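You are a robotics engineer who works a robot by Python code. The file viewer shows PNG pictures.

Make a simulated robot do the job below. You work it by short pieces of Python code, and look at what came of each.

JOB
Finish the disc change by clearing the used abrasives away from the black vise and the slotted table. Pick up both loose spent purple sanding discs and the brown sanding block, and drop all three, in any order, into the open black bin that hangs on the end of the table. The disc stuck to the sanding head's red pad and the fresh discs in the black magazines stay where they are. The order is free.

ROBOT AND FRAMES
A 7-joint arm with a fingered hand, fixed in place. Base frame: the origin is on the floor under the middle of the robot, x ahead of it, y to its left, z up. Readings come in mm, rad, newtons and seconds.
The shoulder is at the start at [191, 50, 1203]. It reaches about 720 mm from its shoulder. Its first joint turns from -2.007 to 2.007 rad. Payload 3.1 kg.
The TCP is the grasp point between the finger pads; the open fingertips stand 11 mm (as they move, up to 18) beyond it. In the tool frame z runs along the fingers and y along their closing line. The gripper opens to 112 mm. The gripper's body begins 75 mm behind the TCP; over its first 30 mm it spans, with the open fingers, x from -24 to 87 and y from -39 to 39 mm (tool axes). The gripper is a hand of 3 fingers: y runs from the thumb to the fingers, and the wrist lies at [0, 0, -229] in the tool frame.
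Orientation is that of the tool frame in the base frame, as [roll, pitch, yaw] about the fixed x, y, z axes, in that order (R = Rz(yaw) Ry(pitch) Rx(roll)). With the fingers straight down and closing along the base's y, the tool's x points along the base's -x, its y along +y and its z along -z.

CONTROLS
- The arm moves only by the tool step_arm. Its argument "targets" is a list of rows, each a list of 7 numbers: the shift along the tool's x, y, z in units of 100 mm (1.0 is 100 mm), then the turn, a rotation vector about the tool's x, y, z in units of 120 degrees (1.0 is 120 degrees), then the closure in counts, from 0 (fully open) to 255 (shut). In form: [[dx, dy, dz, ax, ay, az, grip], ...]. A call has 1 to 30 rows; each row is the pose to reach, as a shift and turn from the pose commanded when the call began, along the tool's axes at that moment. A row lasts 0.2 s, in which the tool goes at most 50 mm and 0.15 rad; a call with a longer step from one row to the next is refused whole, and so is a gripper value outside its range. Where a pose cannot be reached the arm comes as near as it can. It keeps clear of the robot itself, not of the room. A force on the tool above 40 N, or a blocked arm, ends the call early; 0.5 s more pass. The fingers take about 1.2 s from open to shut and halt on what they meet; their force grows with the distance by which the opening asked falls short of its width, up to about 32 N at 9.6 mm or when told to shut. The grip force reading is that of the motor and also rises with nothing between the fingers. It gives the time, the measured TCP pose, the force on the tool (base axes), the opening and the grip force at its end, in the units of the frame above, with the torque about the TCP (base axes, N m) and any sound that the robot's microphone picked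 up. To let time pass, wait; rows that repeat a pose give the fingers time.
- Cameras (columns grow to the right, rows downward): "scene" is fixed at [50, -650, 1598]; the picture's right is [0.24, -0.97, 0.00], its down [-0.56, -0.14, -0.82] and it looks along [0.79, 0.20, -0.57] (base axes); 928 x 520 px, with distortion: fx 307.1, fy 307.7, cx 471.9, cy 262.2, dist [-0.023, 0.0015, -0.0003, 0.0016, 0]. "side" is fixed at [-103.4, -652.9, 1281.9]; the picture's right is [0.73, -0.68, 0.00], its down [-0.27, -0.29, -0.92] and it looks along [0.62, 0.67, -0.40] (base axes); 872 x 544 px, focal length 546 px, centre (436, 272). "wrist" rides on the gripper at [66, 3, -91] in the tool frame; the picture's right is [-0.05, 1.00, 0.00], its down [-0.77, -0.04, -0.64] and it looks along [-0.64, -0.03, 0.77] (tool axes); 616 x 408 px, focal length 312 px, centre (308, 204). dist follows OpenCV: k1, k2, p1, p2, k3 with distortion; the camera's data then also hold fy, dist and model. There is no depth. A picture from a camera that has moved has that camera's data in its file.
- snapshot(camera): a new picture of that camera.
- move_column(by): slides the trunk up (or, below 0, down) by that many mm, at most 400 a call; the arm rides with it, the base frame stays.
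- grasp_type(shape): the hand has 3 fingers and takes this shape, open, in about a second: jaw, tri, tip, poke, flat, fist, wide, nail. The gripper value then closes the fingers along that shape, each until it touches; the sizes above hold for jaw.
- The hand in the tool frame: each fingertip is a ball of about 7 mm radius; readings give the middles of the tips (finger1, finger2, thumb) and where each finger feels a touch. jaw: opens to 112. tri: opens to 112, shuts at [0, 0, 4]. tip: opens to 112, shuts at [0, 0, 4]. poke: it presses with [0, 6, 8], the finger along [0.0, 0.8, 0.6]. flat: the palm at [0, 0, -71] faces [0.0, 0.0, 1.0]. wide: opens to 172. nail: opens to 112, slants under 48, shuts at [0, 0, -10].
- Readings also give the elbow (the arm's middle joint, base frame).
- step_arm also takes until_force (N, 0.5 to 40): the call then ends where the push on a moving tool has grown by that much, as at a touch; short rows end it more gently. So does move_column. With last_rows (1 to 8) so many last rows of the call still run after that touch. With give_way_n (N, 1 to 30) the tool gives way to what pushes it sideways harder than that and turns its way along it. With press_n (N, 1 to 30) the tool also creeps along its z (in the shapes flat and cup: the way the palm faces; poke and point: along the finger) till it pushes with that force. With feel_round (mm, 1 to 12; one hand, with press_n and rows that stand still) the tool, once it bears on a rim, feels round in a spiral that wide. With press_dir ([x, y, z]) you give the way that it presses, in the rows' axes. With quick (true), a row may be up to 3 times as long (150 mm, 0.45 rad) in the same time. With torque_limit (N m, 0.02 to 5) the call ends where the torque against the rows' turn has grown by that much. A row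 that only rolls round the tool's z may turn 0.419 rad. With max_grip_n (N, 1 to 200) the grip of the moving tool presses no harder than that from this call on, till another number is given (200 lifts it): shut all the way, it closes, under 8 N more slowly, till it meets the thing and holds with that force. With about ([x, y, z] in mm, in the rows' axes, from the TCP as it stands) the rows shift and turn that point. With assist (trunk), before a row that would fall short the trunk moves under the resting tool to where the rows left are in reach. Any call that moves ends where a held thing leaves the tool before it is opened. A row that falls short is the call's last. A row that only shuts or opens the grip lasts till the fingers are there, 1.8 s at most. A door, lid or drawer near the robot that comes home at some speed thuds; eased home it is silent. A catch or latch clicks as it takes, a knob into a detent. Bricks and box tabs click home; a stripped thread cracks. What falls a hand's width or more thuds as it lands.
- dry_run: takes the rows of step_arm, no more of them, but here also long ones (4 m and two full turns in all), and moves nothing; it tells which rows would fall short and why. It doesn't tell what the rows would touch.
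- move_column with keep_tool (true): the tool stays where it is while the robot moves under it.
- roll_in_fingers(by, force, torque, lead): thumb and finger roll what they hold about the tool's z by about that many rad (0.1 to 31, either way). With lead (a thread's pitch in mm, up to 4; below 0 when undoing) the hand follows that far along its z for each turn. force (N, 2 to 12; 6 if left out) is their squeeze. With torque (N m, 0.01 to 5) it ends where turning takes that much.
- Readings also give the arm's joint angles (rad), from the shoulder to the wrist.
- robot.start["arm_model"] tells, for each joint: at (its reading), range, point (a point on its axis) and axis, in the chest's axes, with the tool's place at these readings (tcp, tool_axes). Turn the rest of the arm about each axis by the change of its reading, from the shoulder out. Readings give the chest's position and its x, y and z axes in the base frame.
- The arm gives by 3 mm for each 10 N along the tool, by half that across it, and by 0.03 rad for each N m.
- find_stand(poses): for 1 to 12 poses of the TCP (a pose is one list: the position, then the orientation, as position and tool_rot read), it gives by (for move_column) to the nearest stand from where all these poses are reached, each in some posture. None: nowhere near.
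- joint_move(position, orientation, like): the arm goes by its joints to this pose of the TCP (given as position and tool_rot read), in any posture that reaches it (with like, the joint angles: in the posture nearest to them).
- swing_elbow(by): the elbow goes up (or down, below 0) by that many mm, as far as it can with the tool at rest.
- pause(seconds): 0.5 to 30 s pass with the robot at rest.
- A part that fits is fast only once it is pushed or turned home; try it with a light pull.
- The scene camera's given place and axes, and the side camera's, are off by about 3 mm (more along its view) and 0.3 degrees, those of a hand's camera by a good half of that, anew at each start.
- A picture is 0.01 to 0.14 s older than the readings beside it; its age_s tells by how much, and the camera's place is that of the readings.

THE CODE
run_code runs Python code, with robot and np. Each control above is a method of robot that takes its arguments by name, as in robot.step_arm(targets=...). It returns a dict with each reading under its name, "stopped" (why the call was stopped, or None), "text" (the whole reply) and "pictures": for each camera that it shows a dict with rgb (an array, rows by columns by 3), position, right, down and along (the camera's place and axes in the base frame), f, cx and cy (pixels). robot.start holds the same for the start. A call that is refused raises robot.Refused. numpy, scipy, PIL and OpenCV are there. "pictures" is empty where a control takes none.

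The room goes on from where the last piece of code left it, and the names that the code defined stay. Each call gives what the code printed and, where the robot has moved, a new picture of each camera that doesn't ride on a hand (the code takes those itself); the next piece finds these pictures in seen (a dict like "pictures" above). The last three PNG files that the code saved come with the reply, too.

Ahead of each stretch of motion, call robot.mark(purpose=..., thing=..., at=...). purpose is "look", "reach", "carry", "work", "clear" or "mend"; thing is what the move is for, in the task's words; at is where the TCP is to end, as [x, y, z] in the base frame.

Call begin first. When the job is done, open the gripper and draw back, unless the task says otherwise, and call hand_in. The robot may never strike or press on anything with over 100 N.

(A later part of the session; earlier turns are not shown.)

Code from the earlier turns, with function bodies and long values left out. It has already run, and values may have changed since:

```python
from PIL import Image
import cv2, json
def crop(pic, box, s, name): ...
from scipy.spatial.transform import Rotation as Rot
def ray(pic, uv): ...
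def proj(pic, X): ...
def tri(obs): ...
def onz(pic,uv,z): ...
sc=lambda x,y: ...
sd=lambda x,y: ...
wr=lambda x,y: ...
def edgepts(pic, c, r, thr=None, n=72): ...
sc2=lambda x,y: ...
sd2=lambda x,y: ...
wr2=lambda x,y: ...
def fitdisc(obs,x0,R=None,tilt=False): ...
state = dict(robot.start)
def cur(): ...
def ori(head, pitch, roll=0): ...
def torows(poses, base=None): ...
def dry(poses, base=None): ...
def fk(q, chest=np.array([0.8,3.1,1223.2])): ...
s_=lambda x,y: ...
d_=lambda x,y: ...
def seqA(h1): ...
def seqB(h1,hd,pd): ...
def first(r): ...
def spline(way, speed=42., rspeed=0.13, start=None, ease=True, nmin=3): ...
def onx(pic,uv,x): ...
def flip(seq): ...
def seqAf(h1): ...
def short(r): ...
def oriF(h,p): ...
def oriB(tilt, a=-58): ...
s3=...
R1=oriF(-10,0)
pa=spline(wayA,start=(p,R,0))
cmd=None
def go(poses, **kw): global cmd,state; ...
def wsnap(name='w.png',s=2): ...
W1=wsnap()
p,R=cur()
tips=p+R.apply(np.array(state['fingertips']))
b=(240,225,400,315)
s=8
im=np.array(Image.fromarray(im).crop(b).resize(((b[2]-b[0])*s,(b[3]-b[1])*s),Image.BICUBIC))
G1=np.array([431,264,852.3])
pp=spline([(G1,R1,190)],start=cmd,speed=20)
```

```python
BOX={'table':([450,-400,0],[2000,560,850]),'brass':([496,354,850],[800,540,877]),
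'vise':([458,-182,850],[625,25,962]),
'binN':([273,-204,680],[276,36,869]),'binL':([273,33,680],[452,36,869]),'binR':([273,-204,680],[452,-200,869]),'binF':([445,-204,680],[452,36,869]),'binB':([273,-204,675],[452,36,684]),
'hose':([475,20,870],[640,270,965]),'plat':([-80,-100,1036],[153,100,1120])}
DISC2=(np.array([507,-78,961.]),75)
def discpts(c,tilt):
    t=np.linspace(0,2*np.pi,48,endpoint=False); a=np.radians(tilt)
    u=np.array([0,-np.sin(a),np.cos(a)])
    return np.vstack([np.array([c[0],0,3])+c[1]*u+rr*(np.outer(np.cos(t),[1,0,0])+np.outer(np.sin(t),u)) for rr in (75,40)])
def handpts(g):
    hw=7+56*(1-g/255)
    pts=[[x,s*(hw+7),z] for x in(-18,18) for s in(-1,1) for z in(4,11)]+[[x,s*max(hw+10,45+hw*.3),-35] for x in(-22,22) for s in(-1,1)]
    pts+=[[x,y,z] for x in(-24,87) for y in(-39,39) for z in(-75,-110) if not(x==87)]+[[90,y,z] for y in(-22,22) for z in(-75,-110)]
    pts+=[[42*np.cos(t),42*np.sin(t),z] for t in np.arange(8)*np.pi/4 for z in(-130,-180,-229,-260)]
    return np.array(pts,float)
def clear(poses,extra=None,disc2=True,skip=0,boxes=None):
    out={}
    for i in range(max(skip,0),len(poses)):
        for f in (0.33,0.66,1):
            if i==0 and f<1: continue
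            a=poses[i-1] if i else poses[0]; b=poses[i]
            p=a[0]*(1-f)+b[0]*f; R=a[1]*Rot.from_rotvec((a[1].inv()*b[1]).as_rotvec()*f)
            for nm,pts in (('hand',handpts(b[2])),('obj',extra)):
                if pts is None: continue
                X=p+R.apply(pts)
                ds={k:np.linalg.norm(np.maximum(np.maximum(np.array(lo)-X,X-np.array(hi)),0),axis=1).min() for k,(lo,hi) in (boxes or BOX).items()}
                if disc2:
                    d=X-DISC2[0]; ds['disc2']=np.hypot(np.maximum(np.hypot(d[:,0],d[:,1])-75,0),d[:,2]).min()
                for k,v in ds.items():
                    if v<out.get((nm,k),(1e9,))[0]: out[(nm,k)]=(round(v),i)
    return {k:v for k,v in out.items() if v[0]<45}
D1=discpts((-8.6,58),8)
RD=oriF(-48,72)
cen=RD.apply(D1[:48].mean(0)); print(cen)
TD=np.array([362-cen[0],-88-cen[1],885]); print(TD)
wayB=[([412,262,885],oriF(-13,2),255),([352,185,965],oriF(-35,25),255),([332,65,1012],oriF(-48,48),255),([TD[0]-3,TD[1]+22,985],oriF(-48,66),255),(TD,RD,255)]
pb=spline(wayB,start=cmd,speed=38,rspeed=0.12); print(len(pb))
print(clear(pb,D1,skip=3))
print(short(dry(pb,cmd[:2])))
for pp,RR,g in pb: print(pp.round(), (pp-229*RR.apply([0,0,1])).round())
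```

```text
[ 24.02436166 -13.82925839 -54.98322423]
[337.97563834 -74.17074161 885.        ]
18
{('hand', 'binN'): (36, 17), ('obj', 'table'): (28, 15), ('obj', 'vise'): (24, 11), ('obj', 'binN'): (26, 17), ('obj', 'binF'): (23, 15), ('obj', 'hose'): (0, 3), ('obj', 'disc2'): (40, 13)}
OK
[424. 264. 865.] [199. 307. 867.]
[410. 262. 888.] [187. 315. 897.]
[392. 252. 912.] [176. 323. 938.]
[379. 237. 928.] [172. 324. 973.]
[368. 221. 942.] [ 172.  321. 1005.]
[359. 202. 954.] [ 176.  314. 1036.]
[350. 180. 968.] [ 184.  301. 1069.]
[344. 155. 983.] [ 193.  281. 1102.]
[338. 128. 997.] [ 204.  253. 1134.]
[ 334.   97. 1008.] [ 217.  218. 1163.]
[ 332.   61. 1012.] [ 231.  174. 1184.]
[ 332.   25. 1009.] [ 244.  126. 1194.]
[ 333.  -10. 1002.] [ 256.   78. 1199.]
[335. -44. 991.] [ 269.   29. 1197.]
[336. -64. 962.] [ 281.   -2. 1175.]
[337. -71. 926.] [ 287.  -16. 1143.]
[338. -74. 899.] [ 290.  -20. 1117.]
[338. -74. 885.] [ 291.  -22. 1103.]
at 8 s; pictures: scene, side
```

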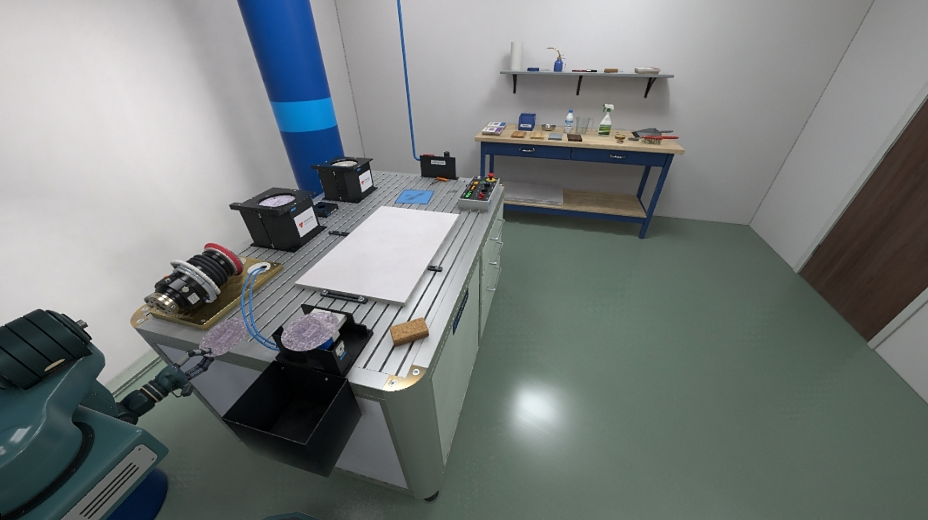

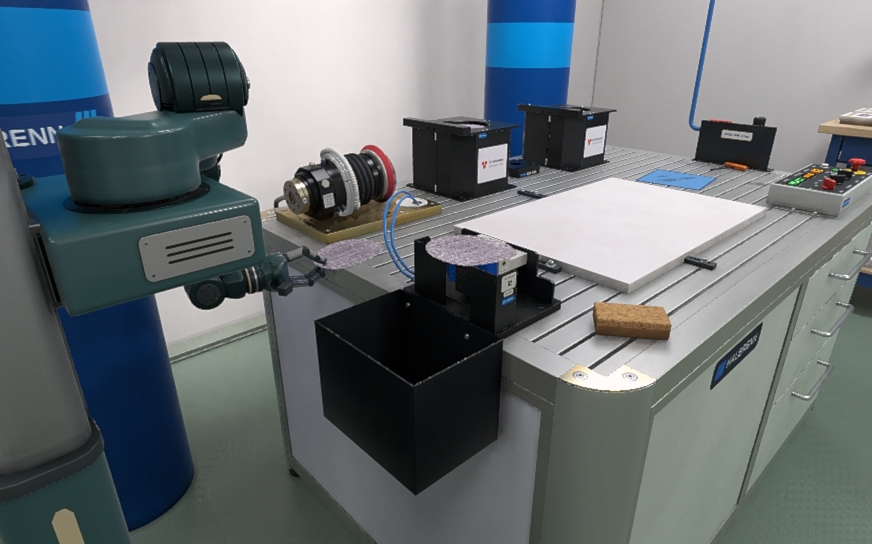

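```python
del BOX['hose']
H=np.array([(480,20,890),(490,55,890),(505,85,905),(520,138,943),(548,178,958),(590,212,958),(635,250,950)],float)
k=0
for a,b in zip(H[:-1],H[1:]):
    for f in np.linspace(0,1,4)[:-1]:
        c=a*(1-f)+b*f; BOX['h%d'%k]=(c-10,c+10); k+=1
c=clear(pb,D1,skip=1); print(c)
if min([v[0] for k,v in c.items() if k[1][0]=='h']+[99])>=15:
    robot.mark(purpose='carry', thing='spent purple sanding disc', at=[float(x) for x in TD.round()])
    r=go(pb)
    W3=wsnap()
```

```text
{('hand', 'table'): (18, 1), ('hand', 'binN'): (36, 17), ('obj', 'table'): (24, 1), ('obj', 'brass'): (22, 1), ('obj', 'vise'): (24, 11), ('obj', 'binN'): (26, 17), ('obj', 'binF'): (23, 15), ('obj', 'h4'): (44, 7), ('obj', 'h5'): (41, 7), ('obj', 'h6'): (39, 7), ('obj', 'h7'): (34, 6), ('obj', 'h8'): (30, 5), ('obj', 'h9'): (27, 5), ('obj', 'h10'): (31, 4), ('obj', 'h11'): (36, 4), ('obj', 'h12'): (41, 3), ('obj', 'disc2'): (40, 13)}
clock: 12.8
position: [337.7, -74.4, 887.0]
tool_rot: [-2.824, 0.002, -2.41]
contact_force: [1.4, -0.1, -0.5]
ft_torque: [-0.01, 0.01, 0.01]
finger_gap: 0.0
gripper_force: 31.7
shape: jaw
fingertips: [[9.5, 5.2, 4.3], [-9.6, 5.4, 3.7], [0.2, -4.1, 1.6]]
touch: [[10.7, 1.4, 3.5], [-9.9, 1.0, 3.3], [-0.6, 0.9, 2.4]]
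joint angles: [1.454, -1.957, 0.941, 2.204, -1.817, 0.319, 0.017]
elbow: [261.8, -38.3, 1333.5]
joints allow a turn about the tool's z of: [1.396, -3.665]
trunk travel left (down, up): [-800.0, 190.0]
chest position: [-0.1, -0.9, 1220.6]
chest axes: [[1.0, 0.0, -0.0004], [0.0, 1.0, -0.0003], [0.0004, 0.0003, 1.0]]
at 13 s; pictures: scene, side, w.png
```

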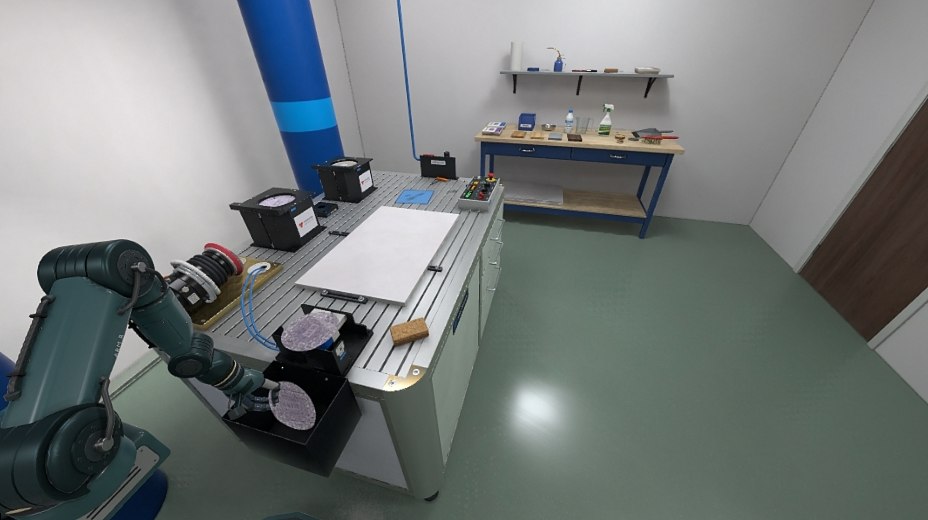

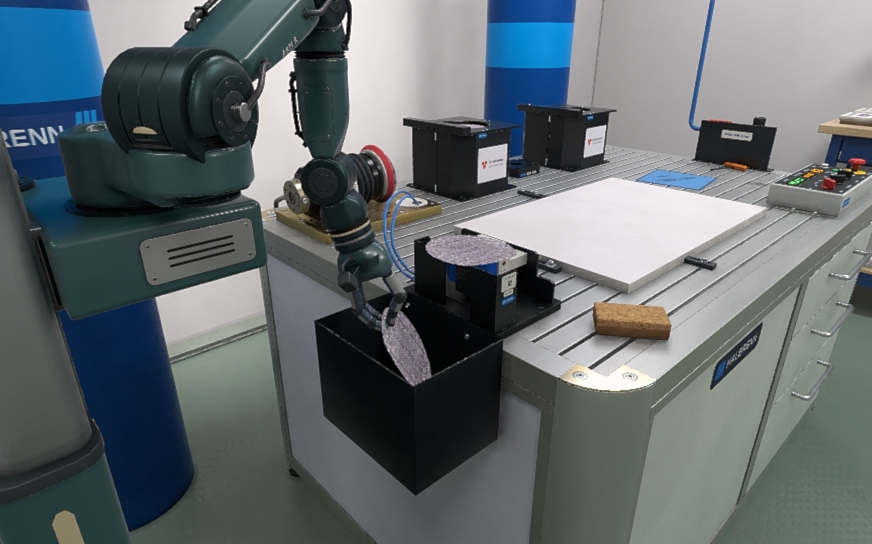

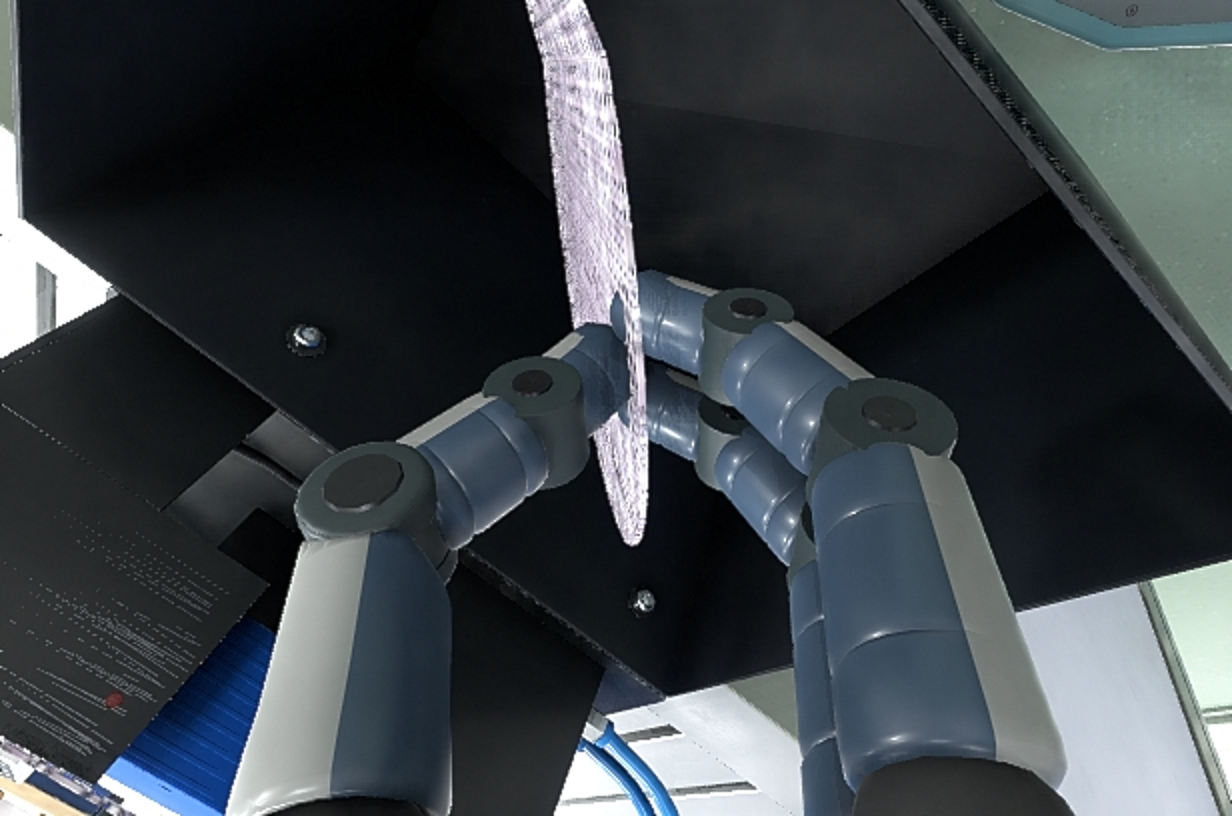

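```python
robot.mark(purpose='clear', thing='spent purple sanding disc', at=[float(x) for x in TD.round()])
r=go([(TD,RD,150)])
W4=wsnap()
G2=np.array([443,-76,961.])
for h2 in (-15,-20,-25):
    R2=oriF(h2,0); z2=R2.apply([0,0,1])
    wayC=[([368,-68,930],oriF(-40,42),150),(G2-42*z2,R2,150)]
    pc=spline(wayC,start=cmd,speed=38,rspeed=0.12)
    print(h2,len(pc),clear(pc),short(dry(pc+[(G2,R2,190)]+s3,cmd[:2])))
```

```text
clock: 14.2
position: [337.8, -74.4, 887.0]
tool_rot: [-2.825, 0.001, -2.408]
contact_force: [0.0, -0.7, 0.1]
mean force: [0.1, 0.05, -0.08]
ft_torque: [0.02, -0.03, -0.02]
finger_gap: 45.7
gripper_force: 0.0
shape: jaw
fingertips: [[10.4, 29.8, 4.1], [-10.0, 29.7, 3.9], [0.5, -30.1, 2.7]]
joint angles: [1.454, -1.957, 0.941, 2.204, -1.817, 0.319, 0.017]
elbow: [261.8, -38.3, 1333.5]
joints allow a turn about the tool's z of: [1.396, -3.665]
trunk travel left (down, up): [-800.0, 190.0]
chest position: [0.0, -0.9, 1220.6]
chest axes: [[1.0, 0.0, -0.0005], [0.0, 1.0, -0.0002], [0.0005, 0.0002, 1.0]]
-15 14 {('hand', 'vise'): (40, 13), ('hand', 'binN'): (29, 0), ('hand', 'plat'): (1, 10), ('hand', 'disc2'): (22, 7)} OK
-20 13 {('hand', 'vise'): (38, 12), ('hand', 'binN'): (29, 0), ('hand', 'plat'): (2, 8), ('hand', 'disc2'): (22, 7)} OK
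-25 13 {('hand', 'vise'): (35, 12), ('hand', 'binN'): (29, 0), ('hand', 'plat'): (7, 8), ('hand', 'disc2'): (21, 7)} OK
at 14 s; pictures: scene, side, w.png
```

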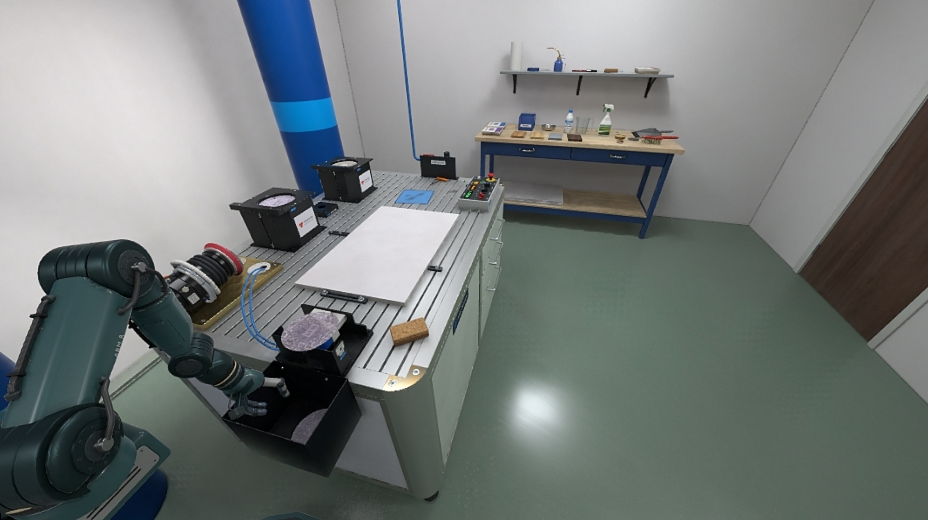

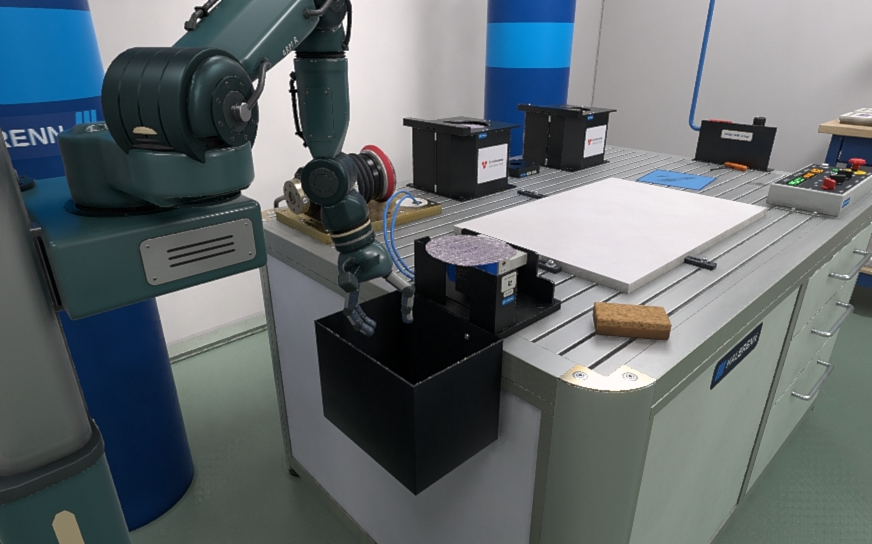

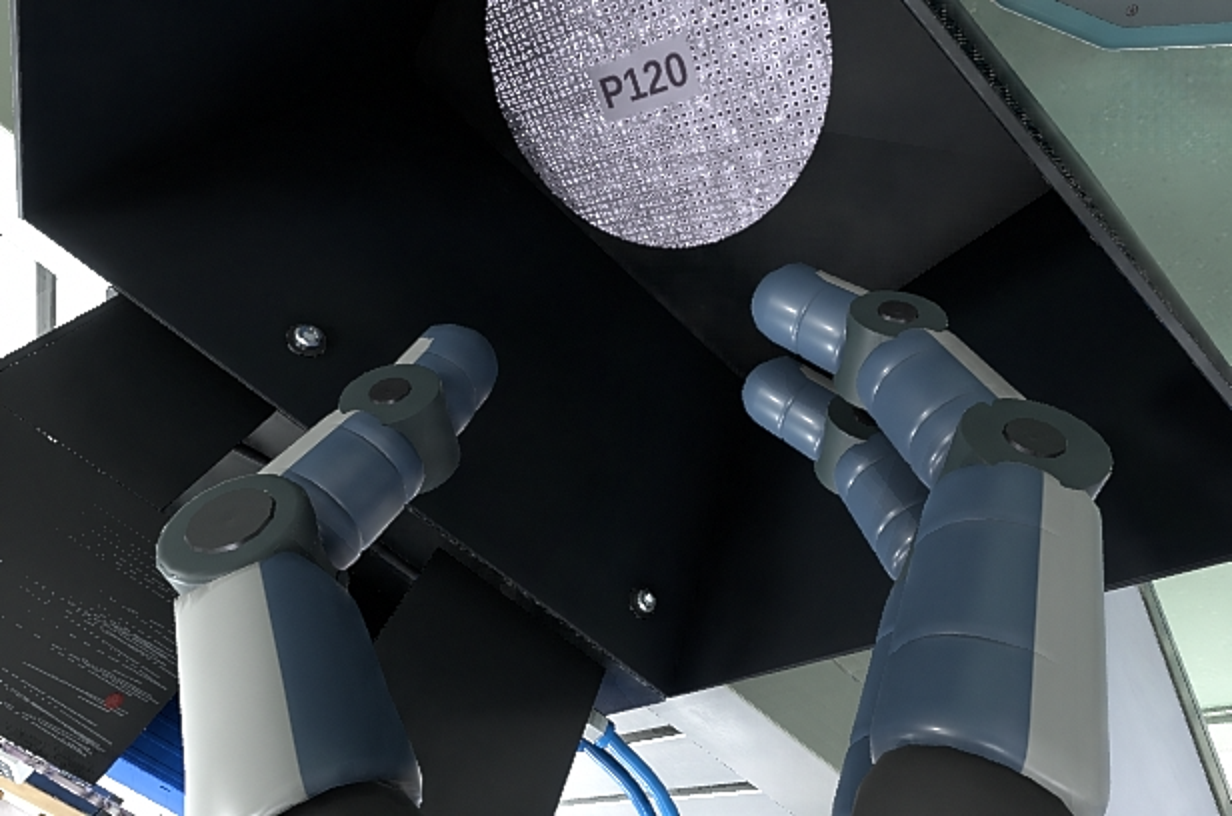

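```python
R2=oriF(-24,0); z2=R2.apply([0,0,1])
wayC=[([375,-62,935],oriF(-43,36),150),(G2-40*z2,R2,150)]
pc=spline(wayC,start=cmd,speed=38,rspeed=0.125)
d=short(dry(pc+[(G2,R2,190)]+s3,cmd[:2])); print(len(pc),clear(pc),d)
if d=='OK':
    robot.mark(purpose='reach', thing='spent purple sanding disc on the vise', at=[443,-76,961])
    r=go(pc)
    W5=wsnap()
```

```text
13 {('hand', 'vise'): (34, 12), ('hand', 'binN'): (29, 0), ('hand', 'plat'): (14, 8), ('hand', 'disc2'): (20, 6)} OK
clock: 17.4
position: [407.3, -58.7, 962.5]
tool_rot: [-1.572, 0.002, -1.992]
contact_force: [0.0, -0.3, 0.3]
ft_torque: [0.0, 0.0, 0.01]
finger_gap: 46.1
gripper_force: 0.1
shape: jaw
fingertips: [[10.4, 29.8, 4.1], [-10.0, 29.7, 3.9], [0.5, -30.1, 2.7]]
joint angles: [0.794, -2.082, 1.635, 2.073, -1.454, 1.496, 0.565]
elbow: [224.4, 122.9, 1171.2]
joints allow a turn about the tool's z of: [2.618, -1.92]
trunk travel left (down, up): [-800.0, 190.0]
chest position: [0.9, 1.9, 1221.4]
chest axes: [[1.0, 0.0, -0.0007], [0.0, 1.0, -0.001], [0.0007, 0.001, 1.0]]
at 17 s; pictures: scene, side, w.png
```

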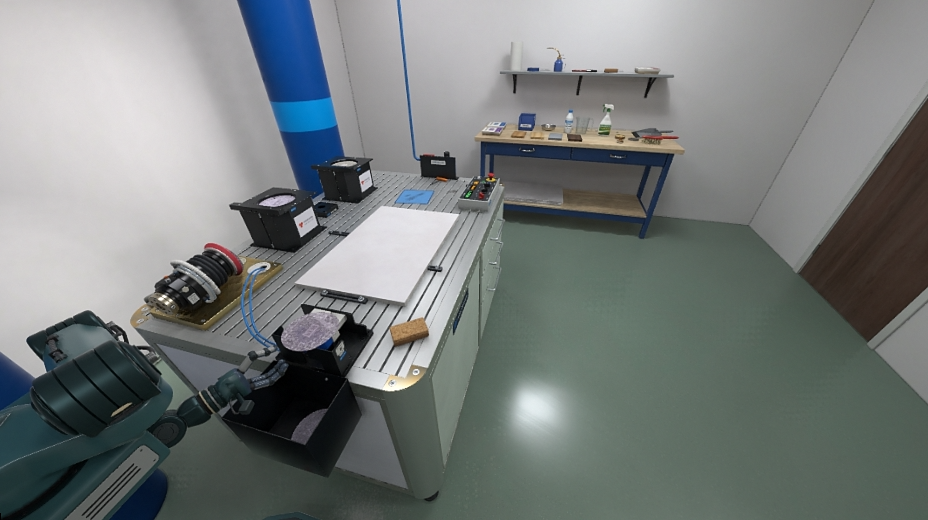

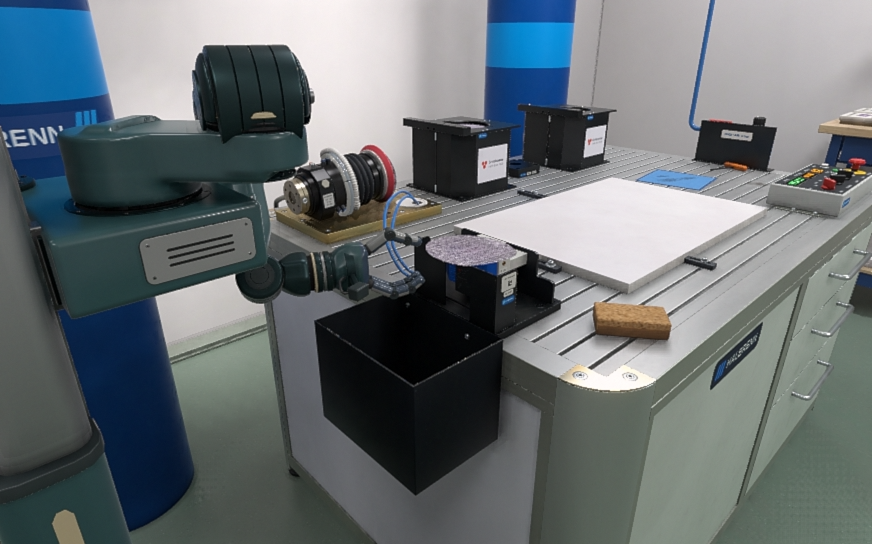

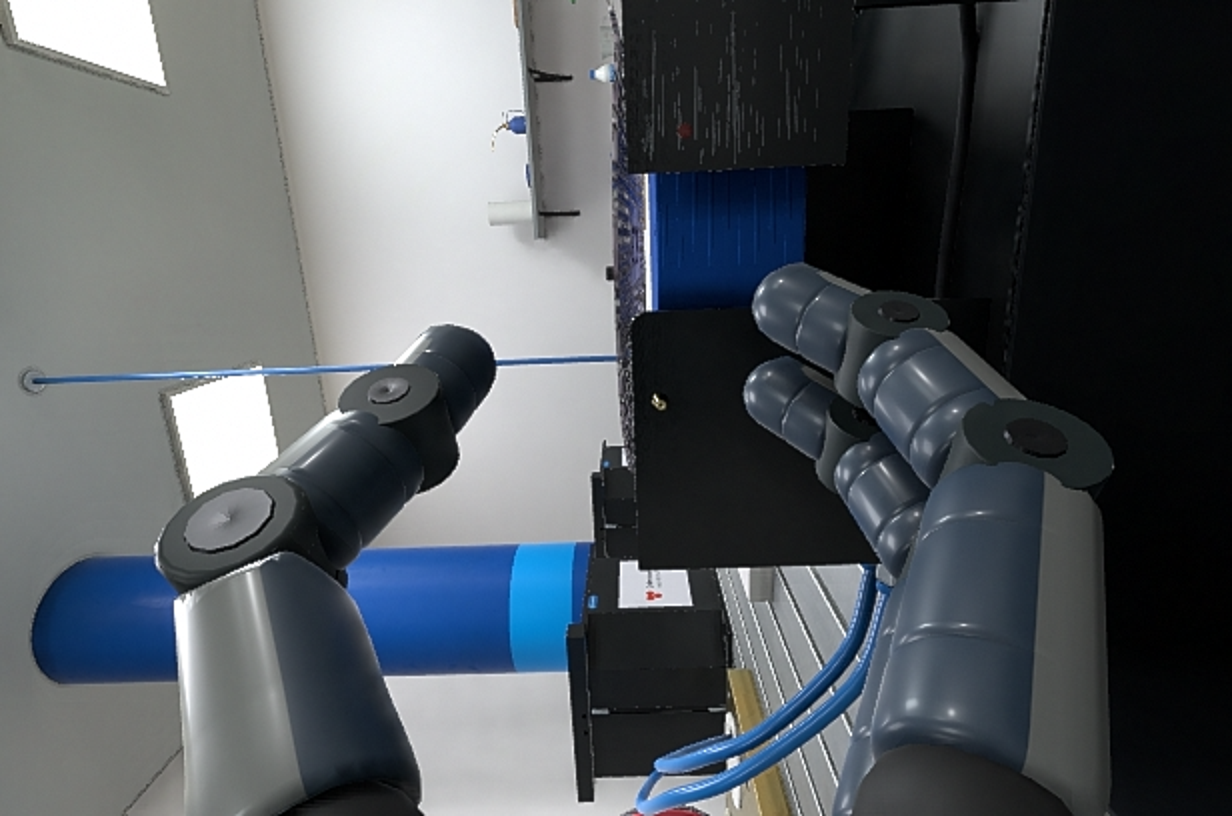

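```python
w5=lambda x,y:(W5,(x/2-.5,y/2-.5)); w4=lambda x,y:(W4,(x/2-.5,y/2-.5))
print('red dot',tri([w5(684,130),w4(114,701),sd2(418,417)]))
print('notch corner',tri([w5(846,165),w4(268,582),sd2(390,555)]))
print('FL top',tri([w5(640,568),sc2(108,403),sd2(103,213),wr2(103,393)]))
print('bin FL',tri([w4(666,695),sc(418,523),sd(364,329),wr2(255,250)]))
print('bin FR',tri([w4(20,215),sc(706,594),sd(667,481)]))
print('bin screwL',tri([w4(645,601),sc(450,552),sd(383,375),wr2(226,232)]))
print('bin screwR',tri([w4(306,338),sc(626,597),sd(560,469)]))
print(W5['position'])
crop(W5,(280,0,360,260),5,'w.png')
for X in [(432,-78,960),(432,-78,963),(432,-78,966),(460,-88,960),(460,-20,960),(582,-78,955),(582,-78,950)]:
    print(X,(proj(W5,X)[0]+.5-[280,0])*5)
```

```text
red dot (array([ 454.9, -105.9,  947.4]), [array([-2.6,  1. ]), array([ 1.2, -1.6]), array([0.1, 0.4])])
notch corner (array([455.4, -97.2, 909.8]), [array([-3.1, -0.4]), array([1.5, 0.1]), array([0. , 0.7])])
FL top (array([467.6,  15.8, 961.1]), [array([-1.1,  2.7]), array([0.9, 0.1]), array([ 0. , -0.3]), array([ 0.1, -0.4])])
bin FL (array([447.4,  31.3, 870.2]), [array([ 2.3, -0.9]), array([0.6, 0.1]), array([-0.2, -0.8]), array([-0.3,  0.3])])
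bin FR (array([ 445. , -205.6,  872.1]), [array([3.3, 0.6]), array([0.8, 0.9]), array([-0.3, -2.3])])
bin screwL (array([443.5,   8.7, 849.2]), [array([1.2, 1.5]), array([0.8, 0.2]), array([ 0.3, -0.7]), array([ 0.1, -1.1])])
bin screwR (array([ 442.1, -136.9,  849.3]), [array([ 1.8, -0.3]), array([0.3, 0.5]), array([ 0.3, -1.3])])
[297.9 -82.8 960. ]
(432, -78, 960) [173.7108873  653.05247825]
(432, -78, 963) [137.91738149 654.65237036]
(432, -78, 966) [102.17152219 656.25013277]
(460, -88, 960) [169.40015542 539.39052627]
(460, -20, 960) [ 193.72264085 1180.70649025]
(582, -78, 955) [200.86348863 620.54381938]
(582, -78, 950) [229.23024663 619.2593768 ]
at 17 s; pictures: w.png
```

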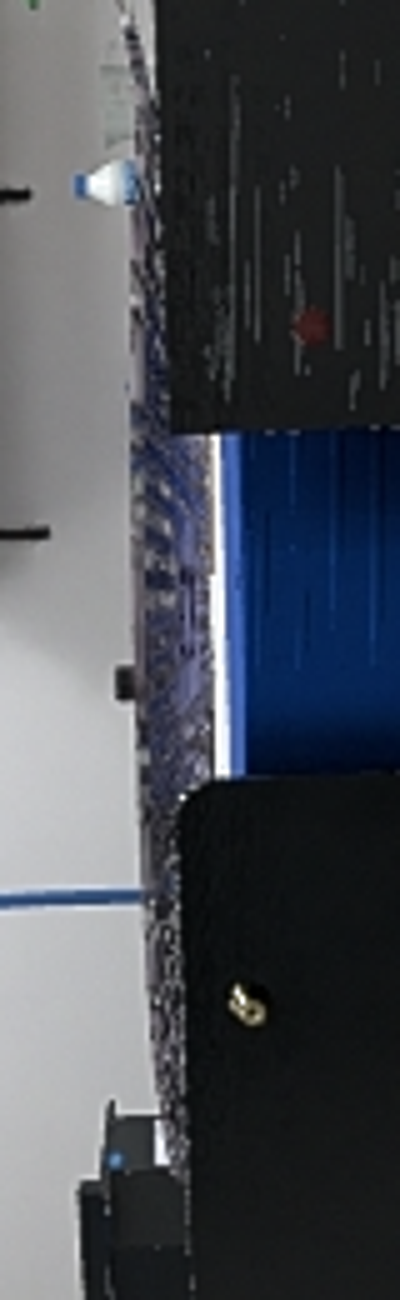

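```python
Xl,e=tri([w5(990,298),w4(440,548),sd2(320,660)]); print(Xl,e)
print(onx(*w5(645,311),Xl[0]))
if Xl[0]>462:
    G2=np.array([443,-75,961.])
    robot.mark(purpose='reach', thing='spent purple sanding disc on the vise', at=[443,-75,962])
    pp=spline([(G2,R2,190)],start=cmd,speed=16)
    r=go(pp+[(G2,R2,255)])
    W6=wsnap()
    crop(robot.snapshot(camera='side')['pictures']['side'],(360,205,540,325),6,'a.png')
```

```text
[466.4 -62.7 866.7] [array([-3.,  1.]), array([-0.1, -0.9]), array([-0.1,  0.5])]
[466.4 -63.6 956.4]
clock: 20.7
position: [442.9, -75.0, 962.2]
tool_rot: [-1.572, 0.0, -1.988]
contact_force: [0.8, 0.1, -0.8]
ft_torque: [-0.03, -0.03, 0.02]
finger_gap: 0.0
gripper_force: 32.0
shape: jaw
fingertips: [[9.3, 5.4, 4.6], [-8.8, 5.4, 4.1], [-0.6, -3.5, 2.2]]
touch: [[10.0, 2.2, 3.7], [-10.4, 2.1, 2.7], [0.1, 1.1, 2.5]]
joint angles: [0.813, -1.808, 1.632, 2.07, -1.709, 1.656, 0.557]
elbow: [282.3, 94.5, 1171.4]
joints allow a turn about the tool's z of: [2.793, -3.84]
trunk travel left (down, up): [-800.0, 190.0]
chest position: [1.2, 1.7, 1221.4]
chest axes: [[1.0, 0.0, -0.0009], [0.0, 1.0, -0.0009], [0.0009, 0.0009, 1.0]]
at 21 s; pictures: scene, side, w.png, a.png
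```

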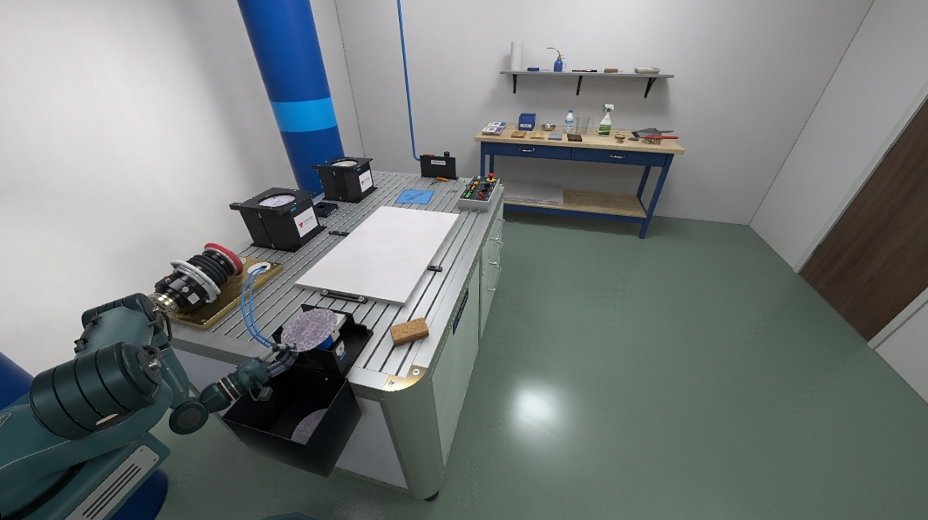

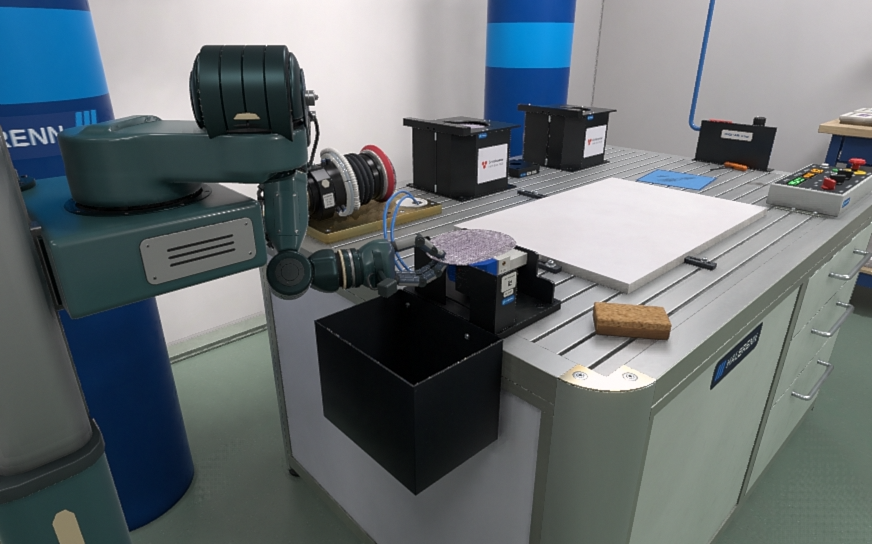

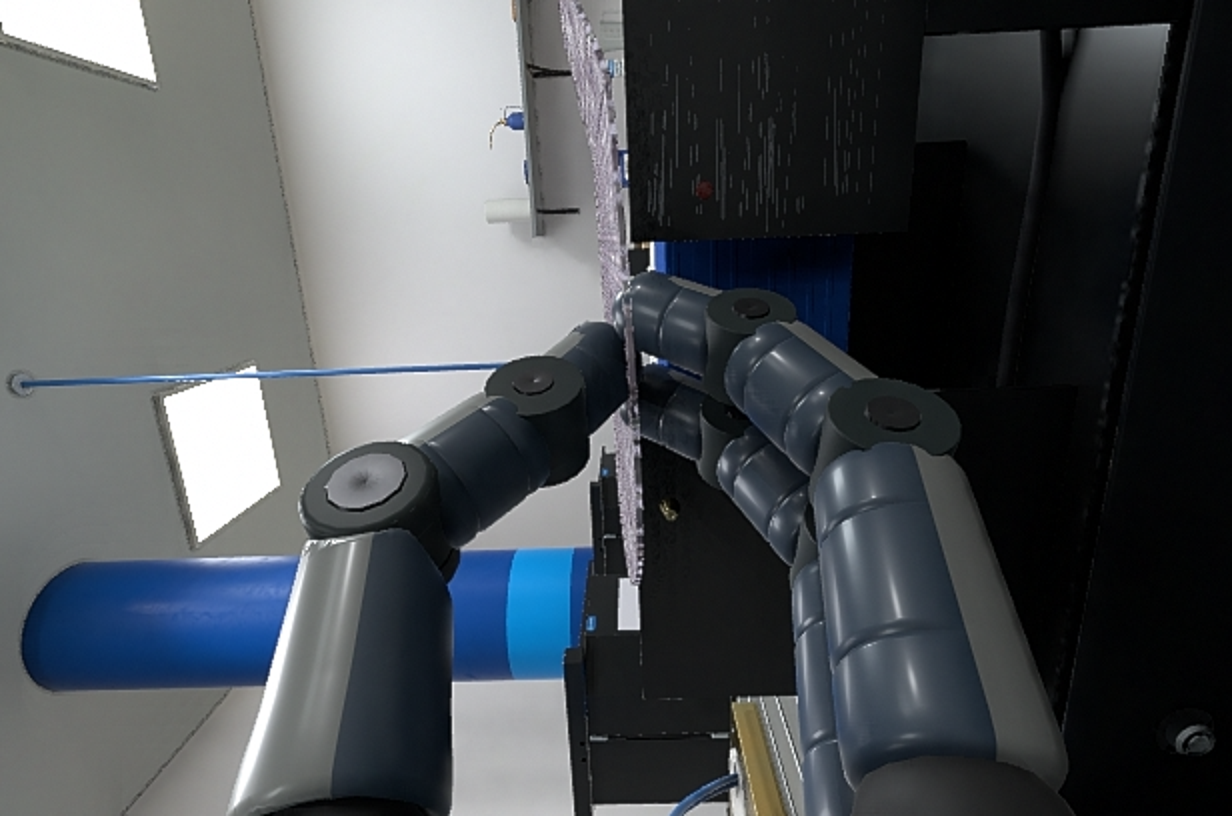

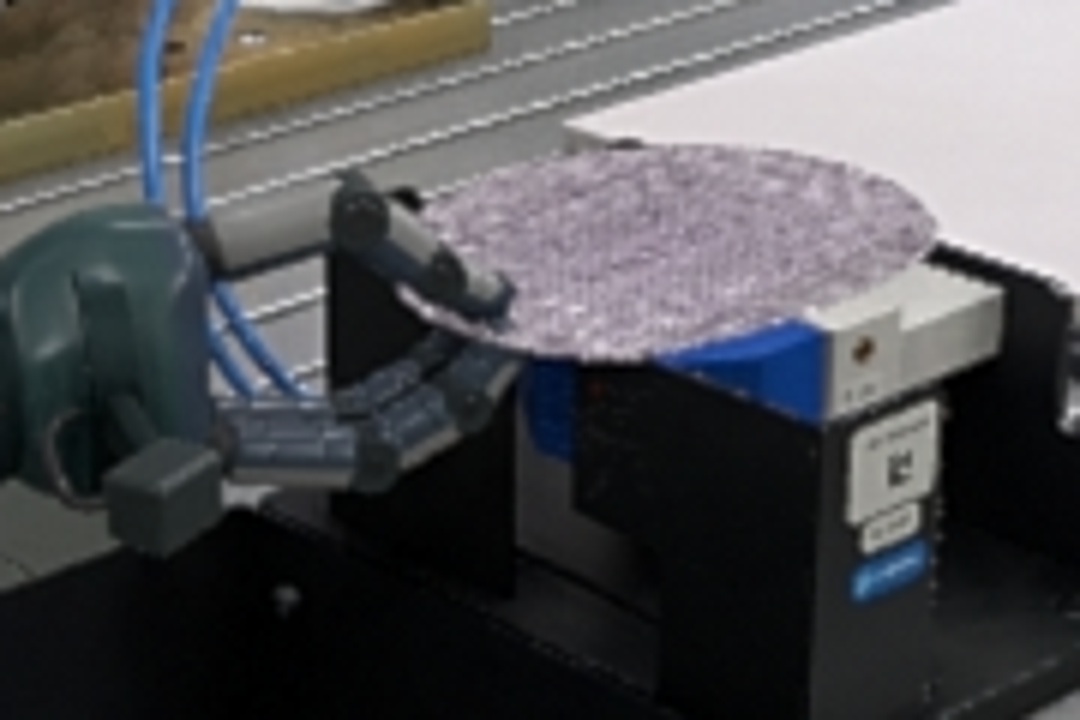

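```python
BOX['vise']=([454,-182,850],[625,25,961])
D2=discpts((-23.3,57),7)
for hd in (-40,-48):
  RD2=oriF(hd,74)
  cen=RD2.apply(D2[:48].mean(0))
  TD2=np.array([361-cen[0],-85-cen[1],885]); print(TD2)
  wayD=[([418,-66,980],oriF(-30,3),255),([350,-45,1003],oriF(-52,24),255),([TD2[0]-5,TD2[1]+20,985],oriF(hd-6,54),255),([TD2[0]-2,TD2[1]+5,940],oriF(hd-1,68),255),(TD2,RD2,255)]
  pd_=spline(wayD,start=cmd,speed=36,rspeed=0.12); print(len(pd_))
  print(clear(pd_,D2,disc2=False,skip=2))
  print(short(dry(pd_,cmd[:2])))
  for pp,RR,g in pd_: print(pp.round(), (pp-229*RR.apply([0,0,1])).round())
```

```text
[328.32850495 -88.00135039 885.        ]
16
{('hand', 'vise'): (27, 2), ('hand', 'binN'): (32, 15), ('hand', 'plat'): (11, 4), ('obj', 'table'): (30, 13), ('obj', 'vise'): (0, 6), ('obj', 'binN'): (32, 15), ('obj', 'binF'): (21, 12)}
OK
[433. -71. 969.] [228.  30. 974.]
[416. -65. 981.] [219.  51. 995.]
[398. -59. 989.] [ 215.   75. 1017.]
[383. -54. 995.] [ 214.   95. 1038.]
[369. -49. 999.] [ 216.  110. 1061.]
[ 357.  -46. 1002.] [ 220.  119. 1083.]
[ 345.  -46. 1003.] [ 221.  117. 1106.]
[ 337.  -49. 1001.] [ 219.  102. 1126.]
[330. -55. 997.] [ 219.   82. 1143.]
[326. -60. 993.] [ 221.   59. 1157.]
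[323. -66. 987.] [ 227.   35. 1168.]
[324. -73. 976.] [ 238.   11. 1172.]
[325. -79. 956.] [ 253.  -14. 1163.]
[327. -85. 924.] [ 268.  -35. 1140.]
[328. -87. 899.] [ 276.  -44. 1118.]
[328. -88. 885.] [ 280.  -47. 1105.]
[328.22875445 -83.42514818 885.        ]
16
{('hand', 'vise'): (27, 2), ('hand', 'binN'): (32, 15), ('hand', 'plat'): (10, 3), ('obj', 'table'): (27, 13), ('obj', 'vise'): (0, 6), ('obj', 'binN'): (26, 15), ('obj', 'binF'): (19, 12)}
OK
[433. -71. 969.] [228.  30. 974.]
[416. -65. 981.] [219.  51. 994.]
[398. -59. 989.] [ 214.   75. 1016.]
[383. -54. 995.] [ 214.   95. 1038.]
[369. -49. 999.] [ 215.  110. 1060.]
[ 357.  -46. 1002.] [ 219.  119. 1083.]
[ 346.  -45. 1003.] [ 222.  118. 1105.]
[ 338.  -48. 1001.] [ 225.  108. 1125.]
[331. -52. 997.] [ 228.   92. 1143.]
[326. -57. 993.] [ 234.   73. 1157.]
[323. -62. 987.] [ 242.   51. 1168.]
[324. -68. 976.] [ 252.   27. 1171.]
[325. -75. 956.] [ 263.    0. 1163.]
[327. -81. 924.] [ 276.  -23. 1140.]
[328. -83. 899.] [ 283.  -33. 1118.]
[328. -83. 885.] [ 286.  -37. 1105.]
at 21 s; pictures: scene, side
```

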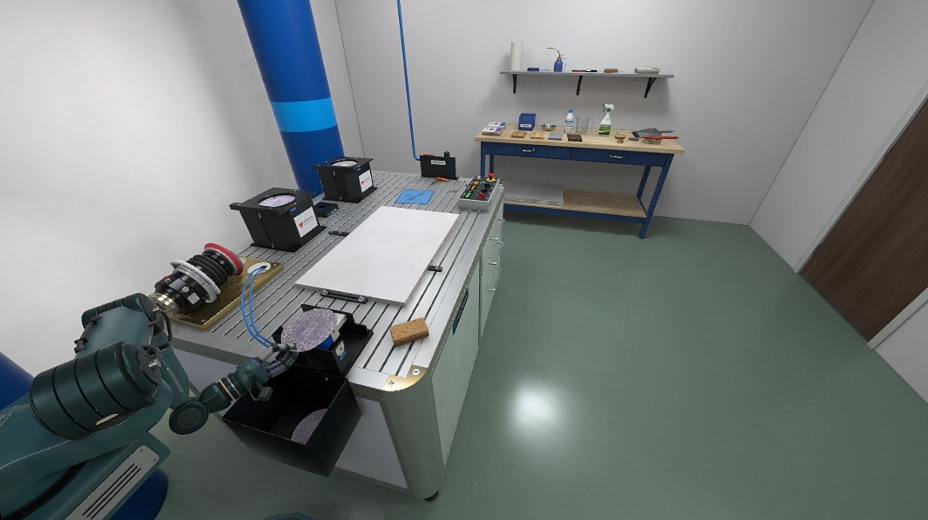

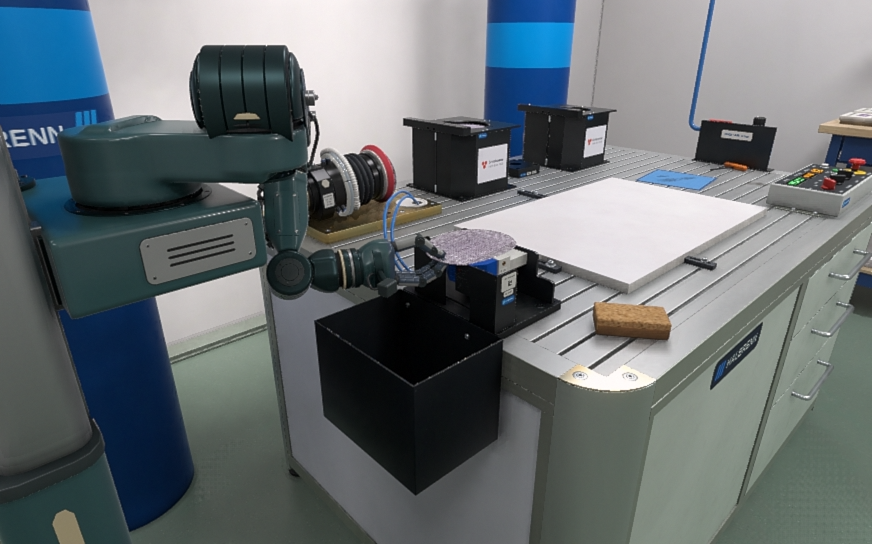

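```python
hd=-46
RD2=oriF(hd,74); cen=RD2.apply(D2[:48].mean(0)); TD2=np.array([359-cen[0],-85-cen[1],885]); print(TD2)
opts={}
for (x1,z1_,h1,p1,x2,z2_,h2,p2) in [(340,1018,-60,20,313,1005,-58,52),(335,1015,-65,20,312,1000,-62,52),(345,1025,-58,22,315,1012,-56,55)]:
  wayD=[([416,-64,982],oriF(-32,2),255),([x1,-40,z1_],oriF(h1,p1),255),([x2,-55,z2_],oriF(h2,p2),255),([TD2[0]-5,TD2[1]+7,950],oriF(hd-3,69),255),(TD2,RD2,255)]
  pd_=spline(wayD,start=cmd,speed=36,rspeed=0.125); opts[len(opts)]=pd_
  print(len(pd_),clear(pd_,D2,disc2=False,skip=2),short(dry(pd_,cmd[:2])))
```

```text
[326.19375627 -84.56980751 885.        ]
17 {('hand', 'vise'): (27, 2), ('hand', 'binN'): (30, 16), ('hand', 'plat'): (15, 3), ('obj', 'table'): (33, 14), ('obj', 'vise'): (14, 8), ('obj', 'binN'): (24, 15), ('obj', 'binF'): (27, 14)} OK
18 {('hand', 'vise'): (26, 2), ('hand', 'binN'): (30, 17), ('hand', 'plat'): (18, 3), ('obj', 'table'): (33, 15), ('obj', 'vise'): (18, 9), ('obj', 'binN'): (24, 16), ('obj', 'binF'): (27, 15)} OK
17 {('hand', 'vise'): (26, 2), ('hand', 'binN'): (30, 16), ('hand', 'plat'): (16, 3), ('obj', 'table'): (33, 14), ('obj', 'vise'): (13, 8), ('obj', 'binN'): (24, 15), ('obj', 'binF'): (27, 14)} OK
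at 21 s; pictures: scene, side
```

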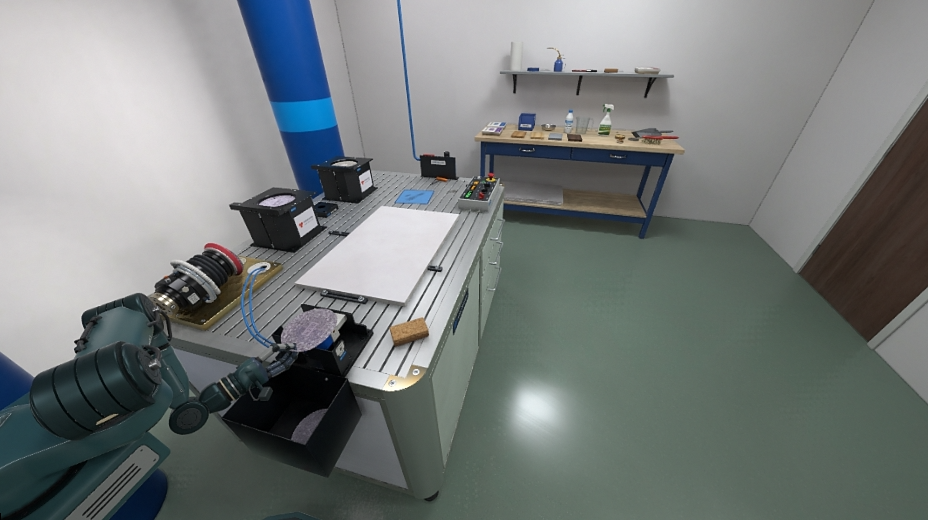

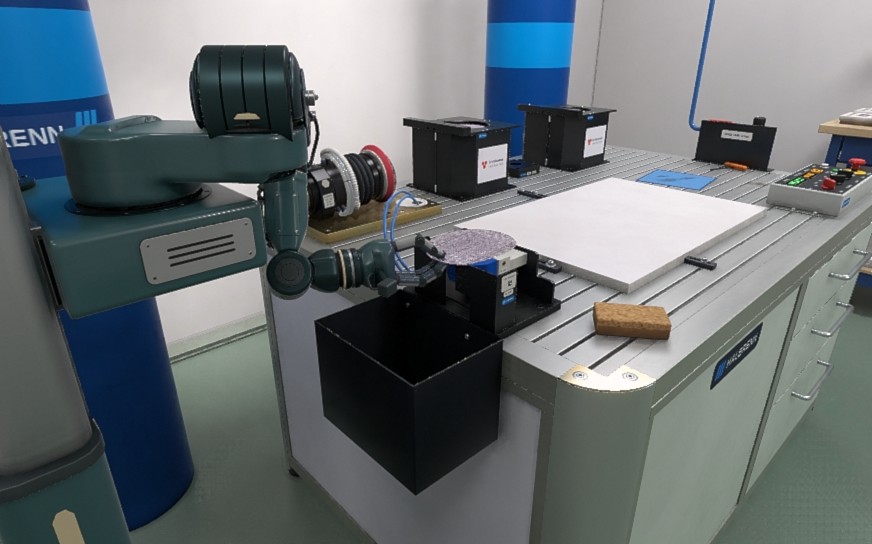

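```python
robot.mark(purpose='carry', thing='spent purple sanding disc', at=[float(x) for x in TD2.round()])
r=go(opts[1])
W7=wsnap()
```

```text
clock: 25.4
position: [325.8, -83.8, 885.4]
tool_rot: [-2.865, 0.003, -2.372]
contact_force: [-0.2, 0.3, 0.2]
ft_torque: [0.0, -0.01, 0.04]
finger_gap: 0.0
gripper_force: 32.3
shape: jaw
fingertips: [[9.3, 5.4, 4.6], [-8.8, 5.4, 4.1], [-0.2, -2.9, 2.3]]
touch: [[10.4, 1.8, 3.3], [-9.9, 1.8, 3.0], [-0.2, 1.4, 1.7]]
joint angles: [1.632, -2.04, 0.956, 2.159, -1.862, 0.271, -0.073]
elbow: [245.3, -53.9, 1331.5]
joints allow a turn about the tool's z of: [0.873, -3.665]
trunk travel left (down, up): [-800.0, 190.0]
chest position: [0.6, -0.6, 1224.0]
chest axes: [[1.0, 0.0, -0.0003], [0.0, 1.0, -0.0001], [0.0003, 0.0001, 1.0]]
at 25 s; pictures: scene, side, w.png
```

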